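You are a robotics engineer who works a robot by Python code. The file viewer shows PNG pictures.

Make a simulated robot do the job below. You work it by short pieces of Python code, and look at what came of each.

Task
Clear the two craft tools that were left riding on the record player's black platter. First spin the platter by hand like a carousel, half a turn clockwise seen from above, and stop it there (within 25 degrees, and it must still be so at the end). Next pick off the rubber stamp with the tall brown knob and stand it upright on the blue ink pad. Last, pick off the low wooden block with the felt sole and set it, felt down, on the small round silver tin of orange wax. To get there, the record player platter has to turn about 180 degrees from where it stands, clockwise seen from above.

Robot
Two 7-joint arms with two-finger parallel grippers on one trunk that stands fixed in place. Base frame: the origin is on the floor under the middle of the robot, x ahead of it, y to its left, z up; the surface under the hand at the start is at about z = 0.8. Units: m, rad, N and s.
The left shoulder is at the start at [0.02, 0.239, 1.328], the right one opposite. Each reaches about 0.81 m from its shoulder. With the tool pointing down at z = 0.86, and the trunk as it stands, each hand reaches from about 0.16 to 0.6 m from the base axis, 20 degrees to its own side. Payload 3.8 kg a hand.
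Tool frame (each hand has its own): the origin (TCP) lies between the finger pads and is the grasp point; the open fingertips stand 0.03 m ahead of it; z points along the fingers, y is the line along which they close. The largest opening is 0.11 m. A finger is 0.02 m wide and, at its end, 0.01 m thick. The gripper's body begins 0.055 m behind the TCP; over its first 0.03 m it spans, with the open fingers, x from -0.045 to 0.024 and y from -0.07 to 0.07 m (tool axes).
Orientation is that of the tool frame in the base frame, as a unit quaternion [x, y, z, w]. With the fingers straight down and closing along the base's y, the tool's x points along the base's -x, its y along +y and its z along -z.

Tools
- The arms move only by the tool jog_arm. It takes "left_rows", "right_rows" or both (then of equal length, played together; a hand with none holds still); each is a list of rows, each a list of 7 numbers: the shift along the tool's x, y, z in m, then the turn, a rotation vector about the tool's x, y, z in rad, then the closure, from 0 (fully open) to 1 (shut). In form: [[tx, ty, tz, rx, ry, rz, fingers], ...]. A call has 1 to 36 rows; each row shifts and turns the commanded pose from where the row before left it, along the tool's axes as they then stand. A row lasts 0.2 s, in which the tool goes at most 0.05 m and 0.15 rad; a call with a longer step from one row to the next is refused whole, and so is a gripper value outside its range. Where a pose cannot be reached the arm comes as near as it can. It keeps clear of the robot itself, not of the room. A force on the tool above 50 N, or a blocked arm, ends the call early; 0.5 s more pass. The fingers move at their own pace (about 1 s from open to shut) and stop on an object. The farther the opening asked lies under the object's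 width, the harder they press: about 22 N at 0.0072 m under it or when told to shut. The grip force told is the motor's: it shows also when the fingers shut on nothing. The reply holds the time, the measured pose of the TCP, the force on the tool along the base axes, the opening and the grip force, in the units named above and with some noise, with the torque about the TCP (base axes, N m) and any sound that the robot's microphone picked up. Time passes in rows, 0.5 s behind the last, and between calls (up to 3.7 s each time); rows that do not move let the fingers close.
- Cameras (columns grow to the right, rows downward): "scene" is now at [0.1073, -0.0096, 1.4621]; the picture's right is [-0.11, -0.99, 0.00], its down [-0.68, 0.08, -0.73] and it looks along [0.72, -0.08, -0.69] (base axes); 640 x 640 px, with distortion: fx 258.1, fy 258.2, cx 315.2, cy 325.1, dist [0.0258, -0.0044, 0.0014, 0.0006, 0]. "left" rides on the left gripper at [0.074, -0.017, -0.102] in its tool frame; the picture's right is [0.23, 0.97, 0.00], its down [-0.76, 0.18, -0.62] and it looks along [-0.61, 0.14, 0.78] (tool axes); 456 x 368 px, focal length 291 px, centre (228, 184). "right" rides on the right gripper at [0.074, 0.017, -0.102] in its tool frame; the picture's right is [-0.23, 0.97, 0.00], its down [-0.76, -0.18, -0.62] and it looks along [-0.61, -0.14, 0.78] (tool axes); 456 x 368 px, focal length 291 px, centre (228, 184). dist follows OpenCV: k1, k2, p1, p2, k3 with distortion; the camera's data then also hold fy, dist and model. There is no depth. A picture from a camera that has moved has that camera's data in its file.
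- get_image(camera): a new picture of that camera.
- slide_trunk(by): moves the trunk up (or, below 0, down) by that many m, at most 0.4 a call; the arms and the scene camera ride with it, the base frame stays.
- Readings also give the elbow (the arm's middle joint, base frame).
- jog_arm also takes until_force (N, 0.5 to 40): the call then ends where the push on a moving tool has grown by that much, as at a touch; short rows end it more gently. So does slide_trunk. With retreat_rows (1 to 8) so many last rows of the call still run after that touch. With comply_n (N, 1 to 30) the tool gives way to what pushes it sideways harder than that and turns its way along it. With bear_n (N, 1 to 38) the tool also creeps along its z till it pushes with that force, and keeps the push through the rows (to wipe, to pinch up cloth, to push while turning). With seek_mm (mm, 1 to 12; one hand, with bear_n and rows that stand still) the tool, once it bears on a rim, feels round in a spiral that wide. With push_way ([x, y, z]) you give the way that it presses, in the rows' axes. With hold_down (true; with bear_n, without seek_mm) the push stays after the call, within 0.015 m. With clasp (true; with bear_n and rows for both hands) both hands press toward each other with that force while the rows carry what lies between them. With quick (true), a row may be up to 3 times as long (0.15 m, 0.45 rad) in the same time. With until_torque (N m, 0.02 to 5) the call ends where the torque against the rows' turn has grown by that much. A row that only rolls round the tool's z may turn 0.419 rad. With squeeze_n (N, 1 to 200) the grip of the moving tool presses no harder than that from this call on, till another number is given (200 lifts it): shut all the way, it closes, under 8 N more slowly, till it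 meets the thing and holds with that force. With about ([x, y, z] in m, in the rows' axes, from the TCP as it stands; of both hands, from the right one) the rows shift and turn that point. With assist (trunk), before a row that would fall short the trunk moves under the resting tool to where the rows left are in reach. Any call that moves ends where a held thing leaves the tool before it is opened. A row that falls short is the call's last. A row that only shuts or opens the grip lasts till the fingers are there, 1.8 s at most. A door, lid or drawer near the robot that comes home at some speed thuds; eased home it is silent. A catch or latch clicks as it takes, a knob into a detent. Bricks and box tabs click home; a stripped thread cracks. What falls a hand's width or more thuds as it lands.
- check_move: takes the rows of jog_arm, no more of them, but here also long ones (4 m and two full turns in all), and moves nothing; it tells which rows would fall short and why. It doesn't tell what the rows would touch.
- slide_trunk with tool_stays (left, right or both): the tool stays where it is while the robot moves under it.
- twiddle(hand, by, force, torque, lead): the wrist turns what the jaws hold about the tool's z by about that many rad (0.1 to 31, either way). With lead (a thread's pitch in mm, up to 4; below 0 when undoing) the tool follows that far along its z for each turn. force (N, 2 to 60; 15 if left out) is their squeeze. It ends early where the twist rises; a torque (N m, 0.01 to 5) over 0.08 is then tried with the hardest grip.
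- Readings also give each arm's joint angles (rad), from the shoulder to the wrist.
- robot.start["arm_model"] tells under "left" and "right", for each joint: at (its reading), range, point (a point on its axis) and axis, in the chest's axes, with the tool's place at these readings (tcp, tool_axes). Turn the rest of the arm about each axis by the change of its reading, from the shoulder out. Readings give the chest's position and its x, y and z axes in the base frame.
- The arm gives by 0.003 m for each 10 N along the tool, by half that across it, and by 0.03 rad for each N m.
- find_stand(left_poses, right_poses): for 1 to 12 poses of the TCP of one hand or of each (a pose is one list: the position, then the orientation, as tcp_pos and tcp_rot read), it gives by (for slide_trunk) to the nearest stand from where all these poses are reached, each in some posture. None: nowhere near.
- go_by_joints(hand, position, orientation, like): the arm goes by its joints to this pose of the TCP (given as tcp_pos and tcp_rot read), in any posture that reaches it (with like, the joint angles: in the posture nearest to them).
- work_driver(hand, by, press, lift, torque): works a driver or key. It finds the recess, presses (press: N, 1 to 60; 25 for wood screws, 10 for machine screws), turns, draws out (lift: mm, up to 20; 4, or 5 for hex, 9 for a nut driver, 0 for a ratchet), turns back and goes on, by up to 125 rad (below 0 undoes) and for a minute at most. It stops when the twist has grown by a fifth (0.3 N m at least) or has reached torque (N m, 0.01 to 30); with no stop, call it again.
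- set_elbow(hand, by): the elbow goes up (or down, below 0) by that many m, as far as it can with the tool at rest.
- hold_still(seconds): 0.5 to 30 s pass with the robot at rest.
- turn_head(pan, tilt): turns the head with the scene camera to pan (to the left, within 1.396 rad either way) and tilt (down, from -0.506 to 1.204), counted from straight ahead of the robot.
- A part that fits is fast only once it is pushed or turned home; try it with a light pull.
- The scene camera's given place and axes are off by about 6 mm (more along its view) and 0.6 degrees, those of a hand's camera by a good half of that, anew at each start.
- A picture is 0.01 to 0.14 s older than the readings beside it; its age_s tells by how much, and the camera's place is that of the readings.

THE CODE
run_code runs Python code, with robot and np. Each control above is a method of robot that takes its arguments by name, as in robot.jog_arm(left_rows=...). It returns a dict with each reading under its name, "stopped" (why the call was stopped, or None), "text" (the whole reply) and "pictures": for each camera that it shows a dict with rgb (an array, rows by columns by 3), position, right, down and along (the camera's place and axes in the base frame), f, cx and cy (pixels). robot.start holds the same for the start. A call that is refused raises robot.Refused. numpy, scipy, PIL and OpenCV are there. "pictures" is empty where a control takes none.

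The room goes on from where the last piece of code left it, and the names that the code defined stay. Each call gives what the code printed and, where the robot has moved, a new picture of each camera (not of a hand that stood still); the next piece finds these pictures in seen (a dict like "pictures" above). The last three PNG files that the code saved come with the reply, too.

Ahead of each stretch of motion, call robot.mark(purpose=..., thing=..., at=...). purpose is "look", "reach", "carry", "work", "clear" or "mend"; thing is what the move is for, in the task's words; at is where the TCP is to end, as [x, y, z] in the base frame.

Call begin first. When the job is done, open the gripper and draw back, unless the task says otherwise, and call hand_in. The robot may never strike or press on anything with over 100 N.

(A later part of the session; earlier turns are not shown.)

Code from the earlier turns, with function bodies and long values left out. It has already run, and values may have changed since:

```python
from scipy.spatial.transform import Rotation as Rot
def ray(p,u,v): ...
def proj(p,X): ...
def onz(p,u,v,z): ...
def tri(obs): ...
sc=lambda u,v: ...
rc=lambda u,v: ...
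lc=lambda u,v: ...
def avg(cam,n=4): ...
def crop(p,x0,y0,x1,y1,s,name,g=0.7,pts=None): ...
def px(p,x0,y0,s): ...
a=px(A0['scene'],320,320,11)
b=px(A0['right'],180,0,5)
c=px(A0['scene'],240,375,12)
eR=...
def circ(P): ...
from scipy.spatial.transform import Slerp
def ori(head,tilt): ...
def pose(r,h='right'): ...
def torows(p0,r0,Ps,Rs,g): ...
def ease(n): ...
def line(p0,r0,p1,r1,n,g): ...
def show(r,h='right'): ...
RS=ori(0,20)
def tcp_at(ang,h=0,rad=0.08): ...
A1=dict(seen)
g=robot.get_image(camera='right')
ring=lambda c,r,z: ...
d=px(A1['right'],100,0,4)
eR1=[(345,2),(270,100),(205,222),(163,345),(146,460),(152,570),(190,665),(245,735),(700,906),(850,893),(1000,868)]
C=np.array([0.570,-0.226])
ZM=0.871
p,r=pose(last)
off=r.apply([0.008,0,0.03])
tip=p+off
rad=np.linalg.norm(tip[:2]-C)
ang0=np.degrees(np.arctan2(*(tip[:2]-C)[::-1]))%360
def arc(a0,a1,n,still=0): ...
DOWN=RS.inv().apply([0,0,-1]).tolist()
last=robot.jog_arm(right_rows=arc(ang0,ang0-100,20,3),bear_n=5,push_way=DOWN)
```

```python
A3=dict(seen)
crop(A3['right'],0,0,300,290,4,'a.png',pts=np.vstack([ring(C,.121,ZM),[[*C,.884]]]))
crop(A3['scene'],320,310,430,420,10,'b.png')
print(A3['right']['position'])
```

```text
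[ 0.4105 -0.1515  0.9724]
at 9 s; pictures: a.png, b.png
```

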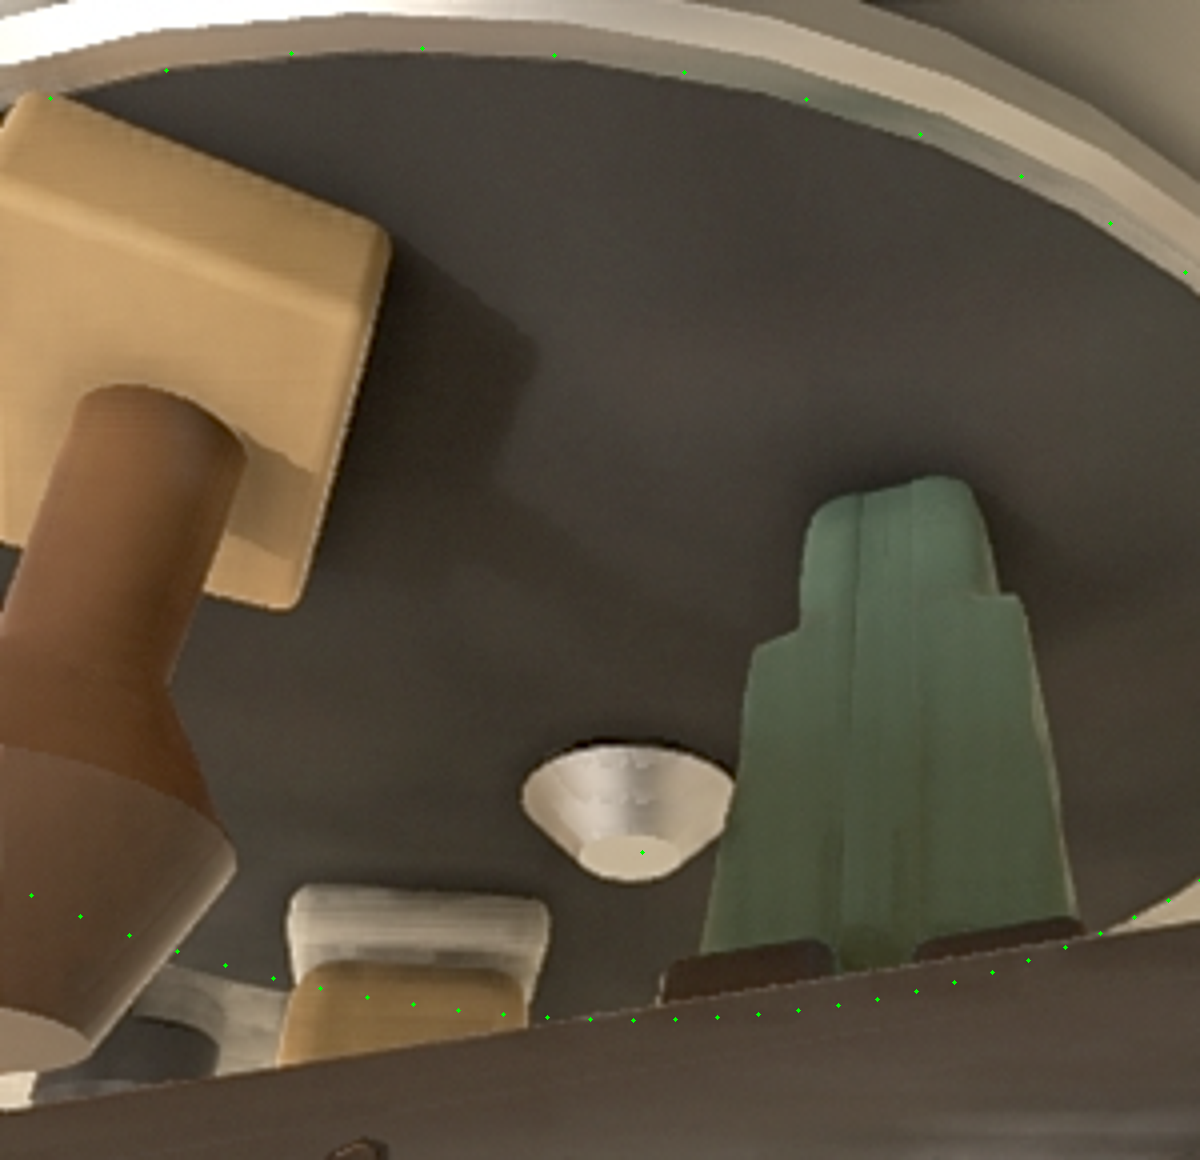

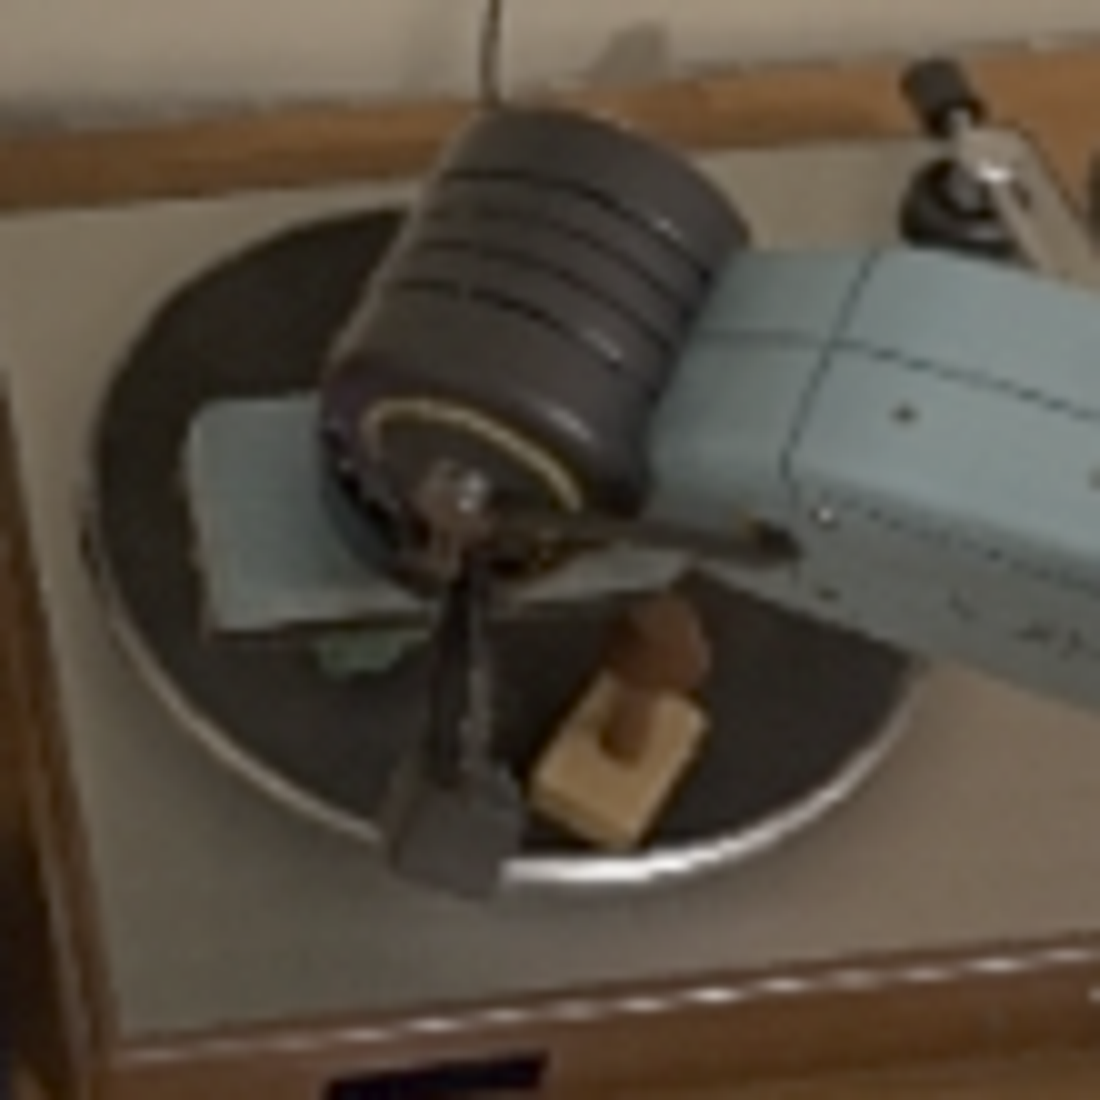

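```python
e=px(A3['right'],0,0,4); f=px(A3['scene'],320,310,10)
def pol(X): v=X[:2]-C; return round(float(np.degrees(np.arctan2(v[1],v[0]))),1),round(float(np.linalg.norm(v)),4)
print('sp',tri([d(989,642),b(684,466),e(630,858)]))
print('bottom corners',onz(*e(30,85),ZM),onz(*e(395,228),ZM))
for z in [.883,.886,.889]:
    print(z,'top corners',onz(*e(362,322),z),onz(*e(295,612),z),'neck',onz(*e(155,440),z),pol(onz(*e(155,440),z)),'start',onz(*b(255,618),z),pol(onz(*b(255,618),z)))
for z in [.925,.93,.935,.94]:
    print(z,'top',onz(*e(15,1040),z),pol(onz(*e(15,1040),z)),onz(*b(262,757),z),pol(onz(*b(262,757),z)))
print('felt',onz(*e(292,885),ZM),onz(*e(550,900),ZM))
print('felt start',onz(*d(1165,645),ZM),onz(*d(1015,770),ZM),onz(*d(1420,670),ZM))
```

```text
sp (array([ 0.568 , -0.2264,  0.8857]), [0.0012, 0.0009, 0.0006])
bottom corners [ 0.4477 -0.2267  0.871 ] [ 0.4669 -0.2061  0.871 ]
0.883 top corners [ 0.4676 -0.2076  0.883 ] [ 0.5009 -0.2388  0.883 ] neck [ 0.4743 -0.2343  0.883 ] (-175.0, 0.0961) start [ 0.584  -0.3224  0.883 ] (-81.7, 0.0974)
0.886 top corners [ 0.4657 -0.2058  0.886 ] [ 0.4978 -0.2359  0.886 ] neck [ 0.4721 -0.2315  0.886 ] (-176.8, 0.098) start [ 0.5825 -0.3221  0.886 ] (-82.6, 0.0969)
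0.889 top corners [ 0.4638 -0.2039  0.889 ] [ 0.4948 -0.2329  0.889 ] neck [ 0.47   -0.2287  0.889 ] (-178.4, 0.1) start [ 0.581  -0.3218  0.889 ] (-83.4, 0.0964)
0.925 top [ 0.5141 -0.2736  0.925 ] (-139.6, 0.0734) [ 0.5947 -0.3236  0.925 ] (-75.8, 0.1007)
0.93 top [ 0.5031 -0.2607  0.93  ] (-152.6, 0.0753) [ 0.5916 -0.323   0.93  ] (-77.4, 0.0994)
0.935 top [ 0.4922 -0.2478  0.935 ] (-164.3, 0.0808) [ 0.5886 -0.3224  0.935 ] (-79.1, 0.0981)
0.94 top [ 0.4813 -0.235   0.94  ] (-174.2, 0.0892) [ 0.5855 -0.3217  0.94  ] (-80.8, 0.097)
felt [ 0.583  -0.3028  0.871 ] [ 0.6066 -0.2624  0.871 ]
felt start [ 0.6006 -0.1879  0.871 ] [ 0.6384 -0.2076  0.871 ] [ 0.6254 -0.1373  0.871 ]
at 9 s; pictures: none, as the robot has not moved
```

```python
robot.mark(purpose='work',thing='record player platter',at=tcp_at(ang0-190,0,rad).tolist())
last=robot.jog_arm(right_rows=arc(ang0-100,ang0-190,19)+[[0,0,0,0,0,0,1]],bear_n=5,push_way=DOWN)
show(last)
```

```text
stop None t 13.4 {'right_tcp_pos': [0.626, -0.1732, 0.9011], 'right_tcp_rot': [0.0, 0.985, -0.001, 0.173], 'right_wrist_force': [-0.5, -0.8, 6.2], 'right_torque': [0.0, -0.02, 0.0], 'right_gripper_width': 0.0, 'right_gripper_force': 17.3, 'right_joint angles': [1.019, 0.229, -1.22, 0.747, -2.281, 1.016, -2.573], 'right_elbow': [0.2974, -0.2877, 1.1695], "right joints allow a turn about the tool's z of": [5.76, -0.524]} [-0.0012, -0.0004, 1.3278]
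at 13 s; pictures: scene, right
```

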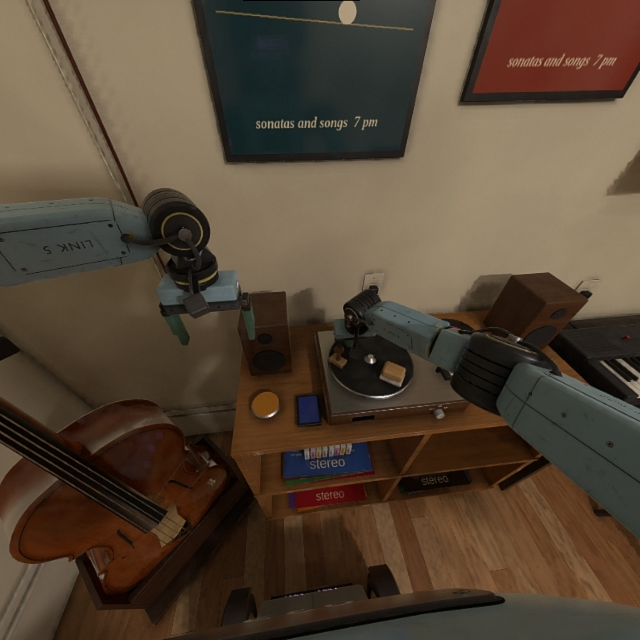

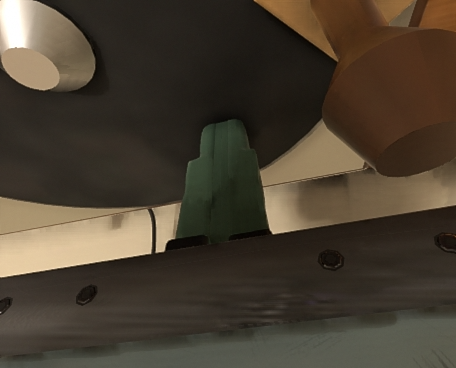

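```python
A4={c_:avg(c_,3) for c_ in ['scene','right']}
C=np.array([0.569,-0.226])
crop(A4['right'],0,0,456,260,3,'a.png',pts=np.vstack([ring(C,.121,ZM),[[*C,.885]]]))
crop(A4['scene'],320,320,430,410,11,'b.png')
```

```text
at 13 s; pictures: a.png, b.png
```

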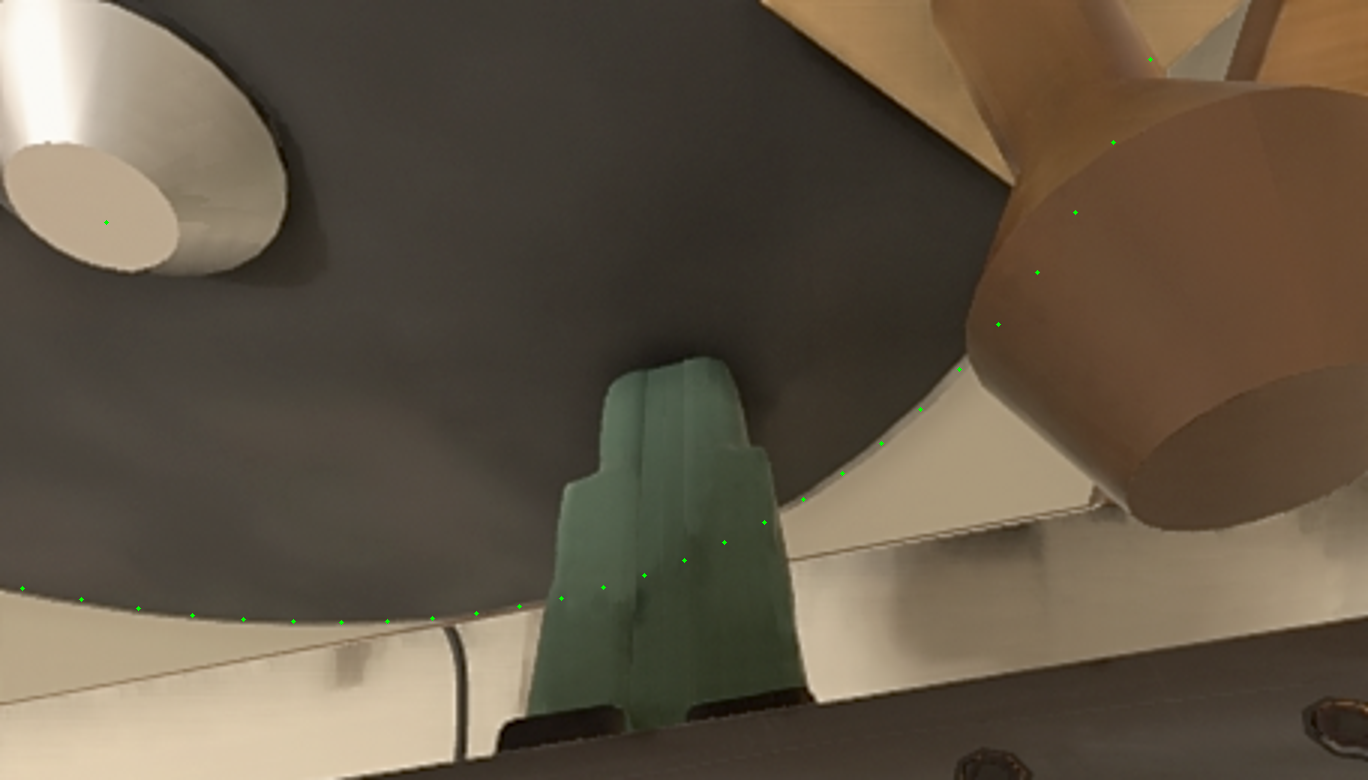

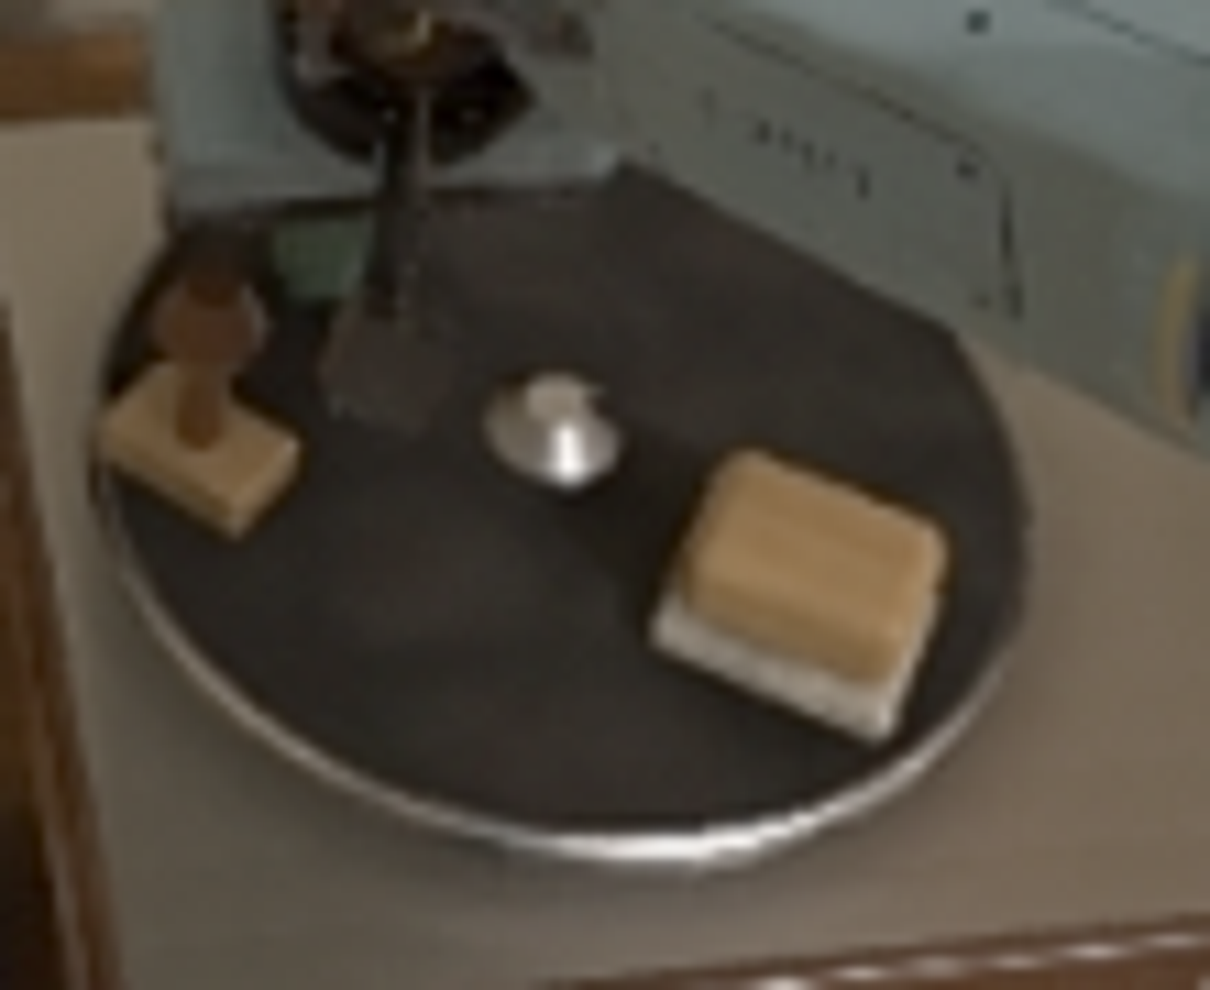

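```python
g=px(A4['right'],0,0,3); h=px(A4['scene'],320,320,11)
print('sp',tri([d(989,642),b(684,466),e(630,858),g(92,206)]))
SO=np.array([0.568,-0.2262,0.885])-onz(*h(557,396),.885); print('scene offset',SO)
print('neck',onz(*h(200,428),.886)+SO,pol(onz(*h(200,428),.886)+SO),'start',pol(onz(*a(888,325),.886)+SO))
for z in [.94,.942,.944,.946]: print(z,onz(*g(1270,445),z),onz(*h(213,290),z)+SO)
print('knob radius',[np.linalg.norm(onz(*g(*q),.932)[:2]-onz(*g(1270,445),.943)[:2]) for q in [(968,335),(1100,150),(1290,86)]])
sb=[onz(*h(*q),.886)+SO for q in [(100,430),(236,508),(302,443),(165,362)]];print('stamp',sb)
v=sb[0]-sb[1]+sb[3]-sb[2];print(np.degrees(np.arctan2(v[1],v[0])))
v=onz(*g(1010,183),ZM)-onz(*g(762,3),ZM);print(np.degrees(np.arctan2(v[1],v[0])))
fl=[onz(*h(*q),ZM)+SO for q in [(648,640),(882,748)]];print('felt',fl,[pol(x) for x in fl]);v=fl[0]-fl[1];print(np.degrees(np.arctan2(v[1],v[0])),np.linalg.norm(v))
for z in [.895,.9,.905]:
    bt=[onz(*h(*q),z)+SO for q in [(690,560),(900,640),(948,535),(742,447)]];print(z,np.mean(bt,0),pol(np.mean(bt,0)))
print('pad',np.mean([onz(*c(*e_),.82)+SO for e_ in [(696,266),(920,248),(953,565),(712,582)]],0))
```

```text
sp (array([ 0.5677, -0.2263,  0.8856]), [0.0009, 0.0013, 0.0008, 0.001])
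scene offset [-0.0023 -0.0059  0.    ]
neck [ 0.5667 -0.1309  0.886 ] (91.4, 0.0952) start (-82.2, 0.0954)
0.94 [ 0.5705 -0.1275  0.94  ] [ 0.566  -0.1308  0.94  ]
0.942 [ 0.5673 -0.1294  0.942 ] [ 0.5643 -0.1303  0.942 ]
0.944 [ 0.5642 -0.1312  0.944 ] [ 0.5625 -0.1299  0.944 ]
0.946 [ 0.561 -0.133  0.946] [ 0.5607 -0.1294  0.946 ]
knob radius [np.float64(0.014292436858380926), np.float64(0.015777484319631455), np.float64(0.014654745355235576)]
stamp [array([ 0.5688, -0.1049,  0.886 ]), array([ 0.5401, -0.1354,  0.886 ]), array([ 0.5589, -0.1562,  0.886 ]), array([ 0.5898, -0.1255,  0.886 ])]
45.73680634957623
43.34577456844039
felt [array([ 0.5001, -0.233 ,  0.871 ]), array([ 0.4639, -0.2798,  0.871 ])] [(-174.2, 0.0693), (-152.9, 0.118)]
52.34627421441442 0.059177492380302836
0.895 [ 0.5071 -0.274   0.895 ] (-142.2, 0.0783)
0.9 [ 0.5036 -0.2717  0.9   ] (-145.1, 0.0798)
0.905 [ 0.5    -0.2694  0.905 ] (-147.8, 0.0815)
pad [ 0.4581 -0.0344  0.82  ]
at 13 s; pictures: none, as the robot has not moved
```

```python
def bez(cp,s):
    cp=[np.array(q,float) for q in cp]
    while len(cp)>1: cp=[(1-s)*cp[i]+s*cp[i+1] for i in range(len(cp)-1)]
    return cp[0]
def sm(x): x=np.clip(x,0,1); return x*x*(3-2*x)
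def curve(cp,r0,r1,n,rs=(0,1)):
    s=ease(n); sl=Slerp([0,1],Rot.concatenate([r0,r1])); t=np.arange(1,n+1)/n
    return [bez(cp,k) for k in s],[sl(float(sm((k-rs[0])/(rs[1]-rs[0])))) for k in t]
def fingerpts(p,r,gc):
    w=0.055*(1-gc); L=[]
    for sg in (-1,1):
        for x in (-.01,0,.01):
            for y in (0,.008,.016):
                for z in np.arange(-.05,.031,.01): L.append([x,sg*(w+y),z])
    for x in np.linspace(-.045,.024,6):
        for y in np.linspace(-.08,.08,17): L.append([x,y,-.055])
    return p+r.apply(L)
KN=np.array([0.5655,-0.1305,0.932])
p,r=pose(last); RG=ori(28,20)
pre=KN-RG.apply([0,0,0.055])
n=13
Ps,Rs=curve([p,p+[0,0,.075],pre+[.025,-.015,.025],pre],r,RG,n,(.15,1))
G=1-0.6*sm((np.arange(1,n+1)-4)/7)
for q,rr,gg in zip(Ps,Rs,G):
    F=fingerpts(q,rr,gg); print(q,round(gg,2),round(np.linalg.norm(F-KN,axis=1).min()-.015,4))
rows=torows(p,r,Ps,Rs,G)
print(robot.check_move(right_rows=rows+[[0,0,.055,0,0,0,.4]])['text'])
```

```text
[ 0.626  -0.1732  0.9049] 1.0 0.0103
[ 0.6254 -0.173   0.9149] 1.0 0.0174
[ 0.6233 -0.1722  0.9292] 1.0 0.0287
[ 0.6189 -0.1706  0.9452] 1.0 0.0357
[ 0.6118 -0.1679  0.9609] 0.97 0.0315
[ 0.6023 -0.1641  0.9744] 0.88 0.0226
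[ 0.5911 -0.1595  0.9844] 0.76 0.014
[ 0.5797 -0.1546  0.9902] 0.64 0.0127
[ 0.5691 -0.1498  0.992 ] 0.52 0.0143
[ 0.5603 -0.1456  0.9907] 0.43 0.0197
[ 0.554  -0.1422  0.9878] 0.4 0.0242
[ 0.5502 -0.1401  0.9849] 0.4 0.0258
[ 0.5489 -0.1393  0.9837] 0.4 0.0264
every row is in reach
at 13 s; pictures: scene
```

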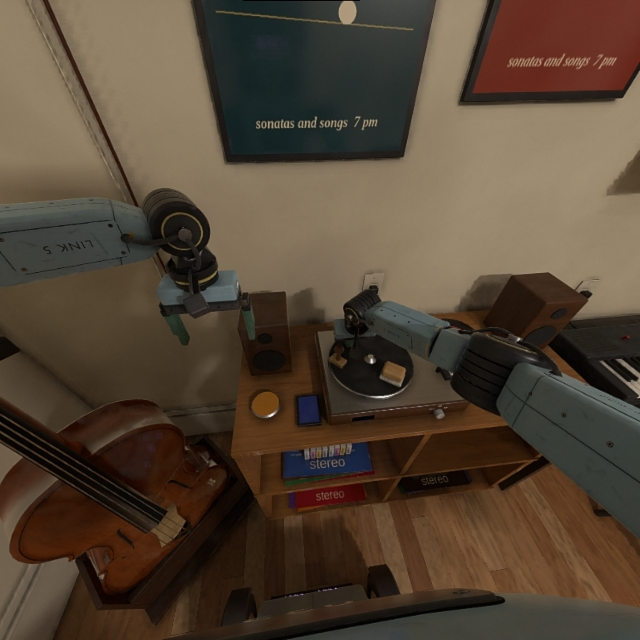

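```python
Ps,Rs=curve([p,p+[0,0,.085],pre+[.025,-.015,.025],pre],r,RG,n,(.15,1))
robot.mark(purpose='reach',thing='rubber stamp',at=KN.tolist())
last=robot.jog_arm(right_rows=torows(p,r,Ps,Rs,G))
show(last)
```

```text
stop None t 16.2 {'right_tcp_pos': [0.5482, -0.1405, 0.9844], 'right_tcp_rot': [-0.237, 0.956, 0.042, 0.169], 'right_wrist_force': [-0.7, 0.7, -0.8], 'right_torque': [-0.02, 0.03, -0.01], 'right_gripper_width': 0.0656, 'right_gripper_force': 0.1, 'right_joint angles': [1.037, 0.531, -1.267, 1.449, -2.157, 1.204, -2.744], 'right_elbow': [0.2771, -0.3803, 1.1875], "right joints allow a turn about the tool's z of": [6.283, -0.349]} [0.001, -0.0004, 1.3281]
at 16 s; pictures: scene, right
```

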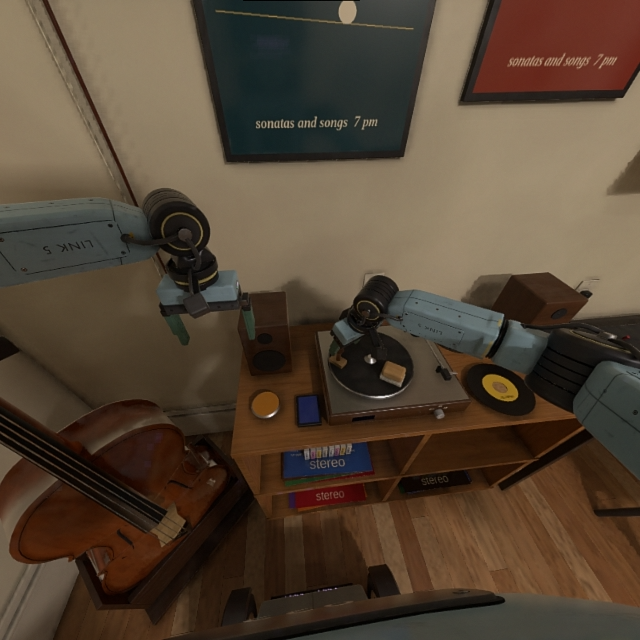

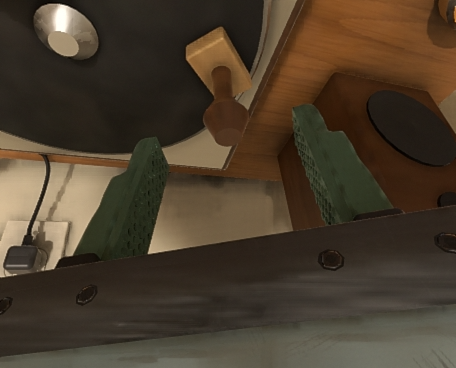

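```python
A5=dict(seen)
crop(A5['right'],130,0,330,170,6,'a.png',pts=np.vstack([ring(KN,.0145,.932)[::4],[[*KN[:2],.943],[*KN[:2],.886]]]))
```

```text
at 16 s; pictures: a.png
```

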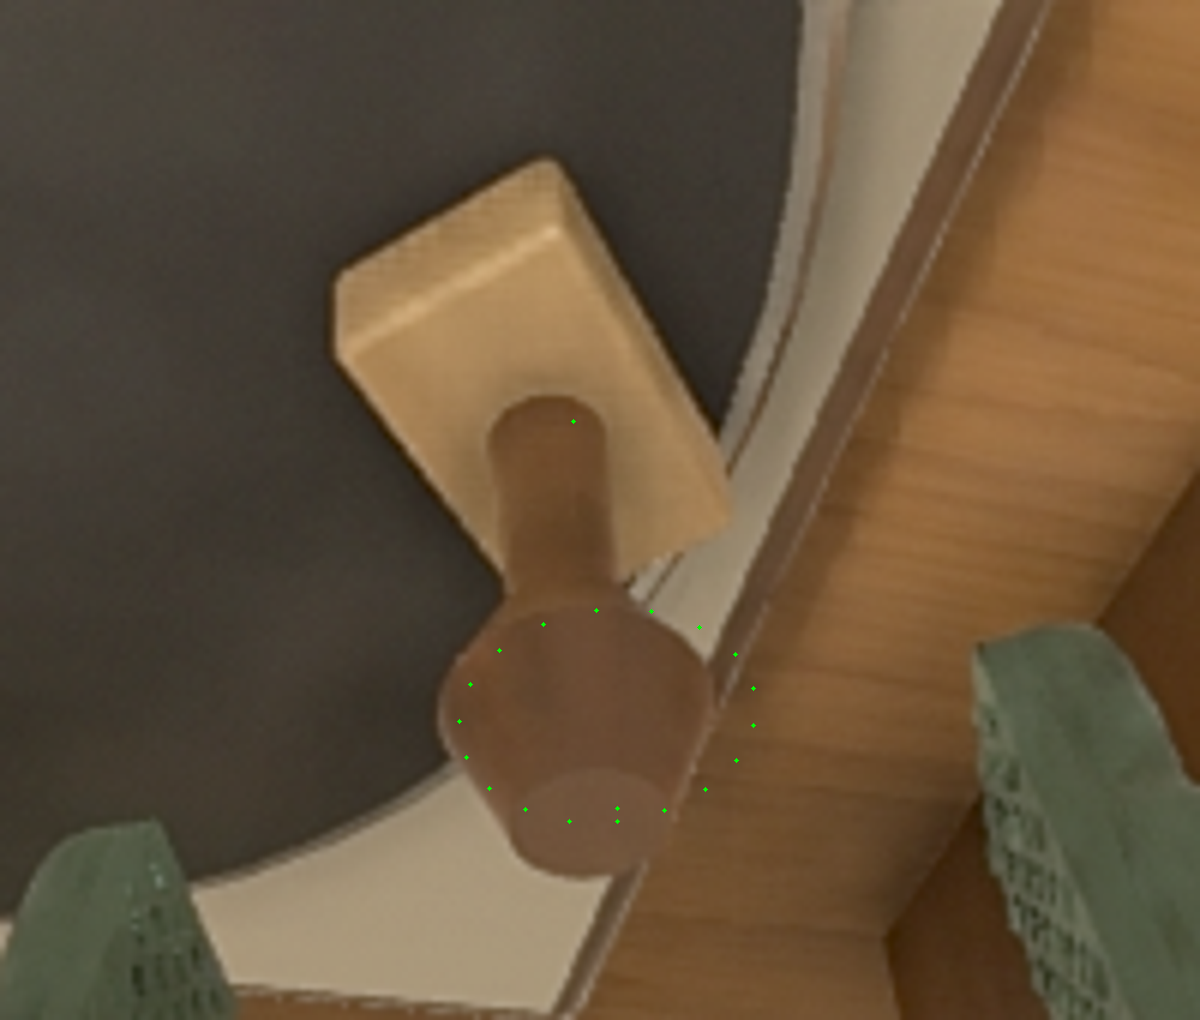

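```python
k5=px(A5['right'],130,0,6)
T,_=tri([k5(593,823),g(1270,445)]);print(T,_)
v=onz(*k5(503,580),.886)-onz(*k5(336,352),.886);SA=np.degrees(np.arctan2(v[1],v[0]));print('axis',SA)
KN=np.array([0.5665,-0.1315,0.932]); print(onz(*k5(593,823),.943),onz(*k5(577,705),.931))
p,r=pose(last)
robot.mark(purpose='reach',thing='rubber stamp',at=KN.tolist())
last=robot.jog_arm(right_rows=line(p,r,KN,RG,7,np.linspace(.42,.55,7))+[[0,0,0,0,0,0,1]],squeeze_n=14)
show(last)
```

```text
[ 0.5641 -0.1325  0.9452] [0.0013, 0.0013]
axis 42.63432765325822
[ 0.5679 -0.1322  0.943 ] [ 0.5647 -0.1337  0.931 ]
stop None t 19.2 {'right_tcp_pos': [0.5664, -0.1299, 0.9314], 'right_tcp_rot': [-0.238, 0.956, 0.043, 0.168], 'right_wrist_force': [-0.1, -0.3, -0.3], 'right_torque': [-0.01, 0.01, -0.03], 'right_gripper_width': 0.0262, 'right_gripper_force': 12.7, 'right_joint angles': [0.988, 0.422, -1.274, 1.232, -2.183, 1.094, -2.833], 'right_elbow': [0.2825, -0.3465, 1.1648], "right joints allow a turn about the tool's z of": [6.283, -0.175]} [-0.0001, 0.0012, 1.3262]
at 19 s; pictures: scene, right
```

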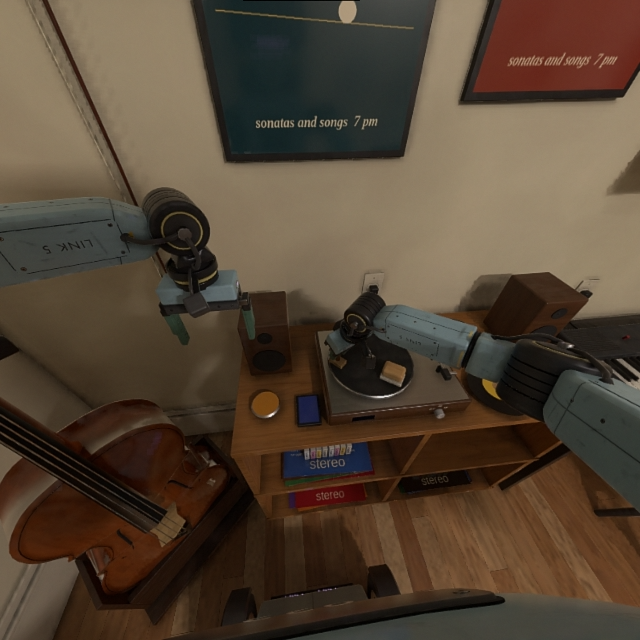

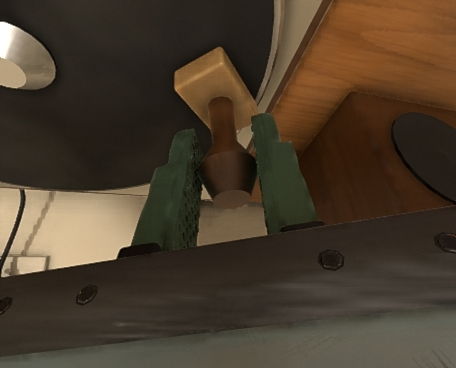

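```python
A6=dict(seen)
p,r=pose(last); PG=p.copy()
PAD=np.array([0.459,-0.032]); RP=ori(-16,20)
pre=np.array([*PAD,0.912])
Ps,Rs=curve([p,p+[0,0,.07],pre+[0,0,.09],pre],r,RP,17,(.2,.9))
rows=torows(p,r,Ps,Rs,1)
t=robot.check_move(right_rows=rows)['text'];print(t)
if t.startswith('every'):
    robot.mark(purpose='carry',thing='rubber stamp',at=[*PAD,0.88])
    last=robot.jog_arm(right_rows=rows); show(last)
```

```text
every row is in reach
stop None t 22.9 {'right_tcp_pos': [0.4581, -0.0331, 0.9107], 'right_tcp_rot': [0.135, 0.975, -0.025, 0.173], 'right_wrist_force': [0.9, -0.2, -0.3], 'right_torque': [0.01, 0.0, 0.03], 'right_gripper_width': 0.0262, 'right_gripper_force': 12.7, 'right_joint angles': [0.866, 0.229, -1.381, 1.478, -2.604, 1.487, -1.637], 'right_elbow': [0.2665, -0.2839, 1.126], "right joints allow a turn about the tool's z of": [4.887, -1.92]} [-0.0012, -0.0014, 1.3264]
at 23 s; pictures: scene, right
```

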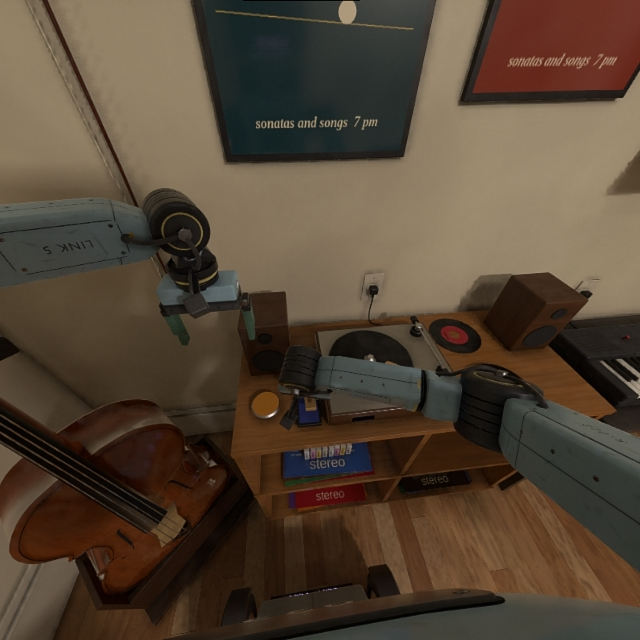

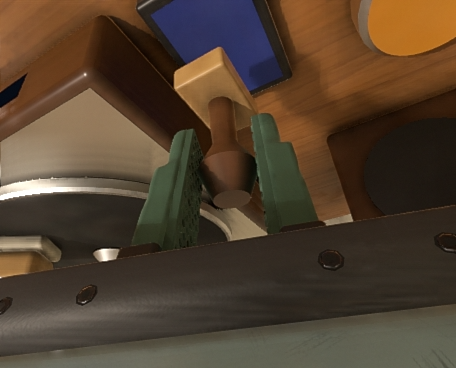

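```python
A7=dict(seen)
padc=np.array([onz(*c(*e_),.82) for e_ in [(696,266),(920,248),(953,565),(712,582)]])
crop(A7['right'],110,0,456,150,4,'a.png',pts=np.vstack([padc,ring([.4843,.0848],.0355,.83)[::3]]))
crop(A7['scene'],240,375,340,440,12,'b.png')
```

```text
at 23 s; pictures: a.png, b.png
```

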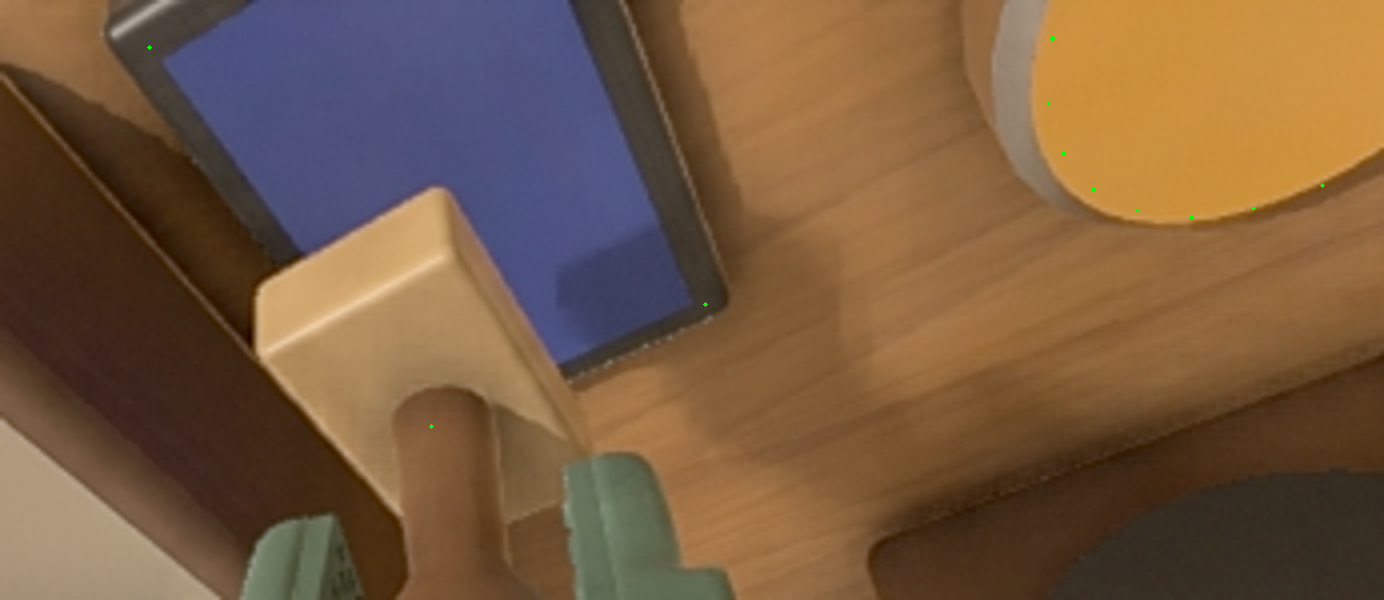

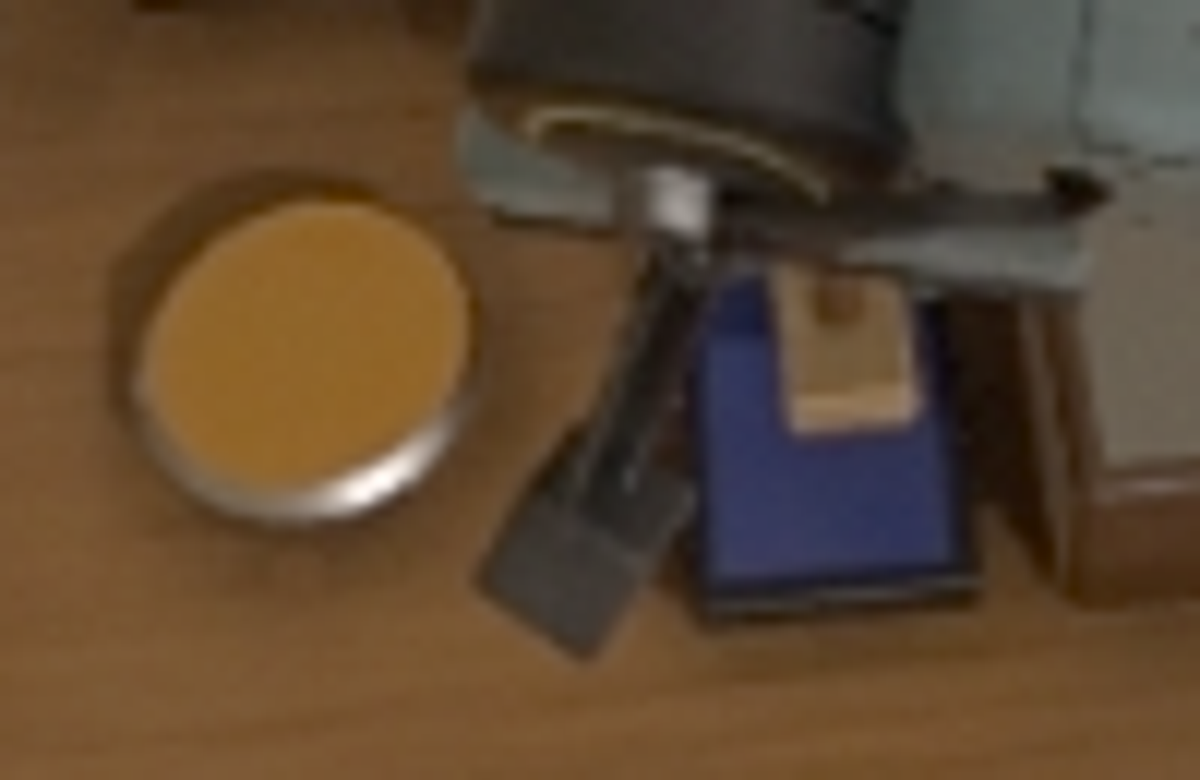

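```python
k7=px(A7['right'],110,0,4)
print(tri([k7(165,60),c(953,565)]),tri([k7(692,302),c(696,266),lc(367,83)]))
p,r=pose(last)
print('neck',onz(*k7(445,422),p[2]-.0454),p)
tgt=np.array([0.461,-0.030,0.888])
Ps=[p+(tgt-p)*k for k in (.15,.37,.6,.82,1)]+[tgt-[0,0,.0015*k] for k in range(1,13)]
last=robot.jog_arm(right_rows=torows(p,r,Ps,[r]*len(Ps),1),until_force=2.5); show(last)
```

```text
(array([ 0.424 , -0.0544,  0.8159]), [0.0009, 0.0009]) (array([ 0.4992, -0.0039,  0.8191]), [0.0011, 0.0011, 0.0001])
neck [ 0.4605 -0.0346  0.8653] [ 0.4581 -0.0331  0.9107]
stop stopped in row 17 (right hand): the force on the tool changed by as much as was asked; the commanded pose now lies on the row's line, as far along as the tool got t 26.8 {'right_tcp_pos': [0.4628, -0.0311, 0.8736], 'right_tcp_rot': [0.134, 0.975, -0.025, 0.174], 'right_wrist_force': [-0.5, 0.0, 0.2], 'right_torque': [0.01, 0.0, -0.02], 'right_gripper_width': 0.0262, 'right_gripper_force': 12.6, 'right_joint angles': [0.873, 0.195, -1.47, 1.358, -2.592, 1.365, -1.609], 'right_elbow': [0.2679, -0.2745, 1.1226], "right joints allow a turn about the tool's z of": [4.712, -1.92]} [-0.0013, -0.0014, 1.326]
at 27 s; pictures: scene, right
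```

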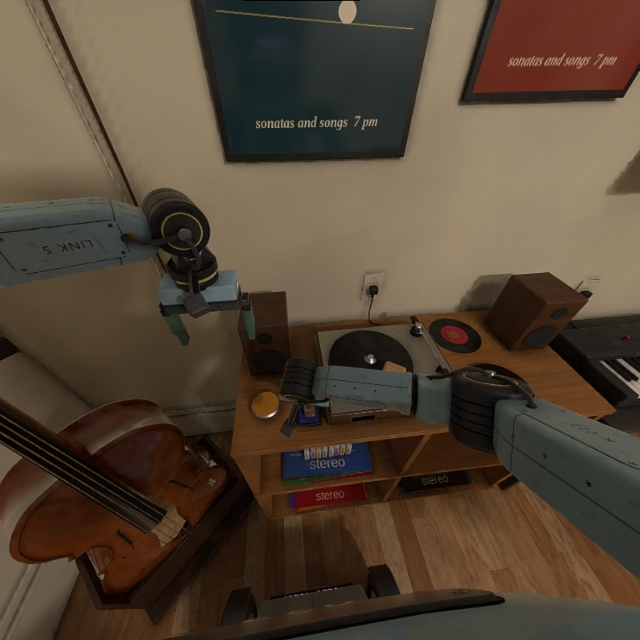

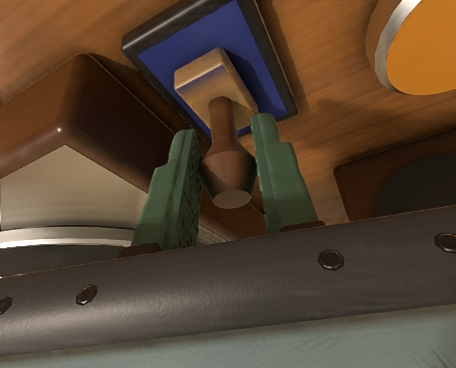

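```python
A8=dict(seen)
crop(A8['right'],110,0,456,150,4,'a.png')
crop(A6['scene'],320,320,430,410,11,'b.png')
crop(A7['right'],0,200,150,300,8,'c.png')
print(tri([k7(165,60),(A8['right'],135.5,55.5)]),tri([k7(692,302),(A8['right'],285.5,113)]))
print('deck corner',tri([(A7['right'],90,88),(A8['right'],65,144)]))
```

```text
(array([ 0.4237, -0.0546,  0.8174]), [0.0008, 0.0008]) (array([ 0.5061, -0.0063,  0.8098]), [0.0005, 0.0005])
deck corner (array([ 0.4214, -0.0885,  0.8572]), [0.0006, 0.0006])
at 27 s; pictures: a.png, b.png, c.png
```

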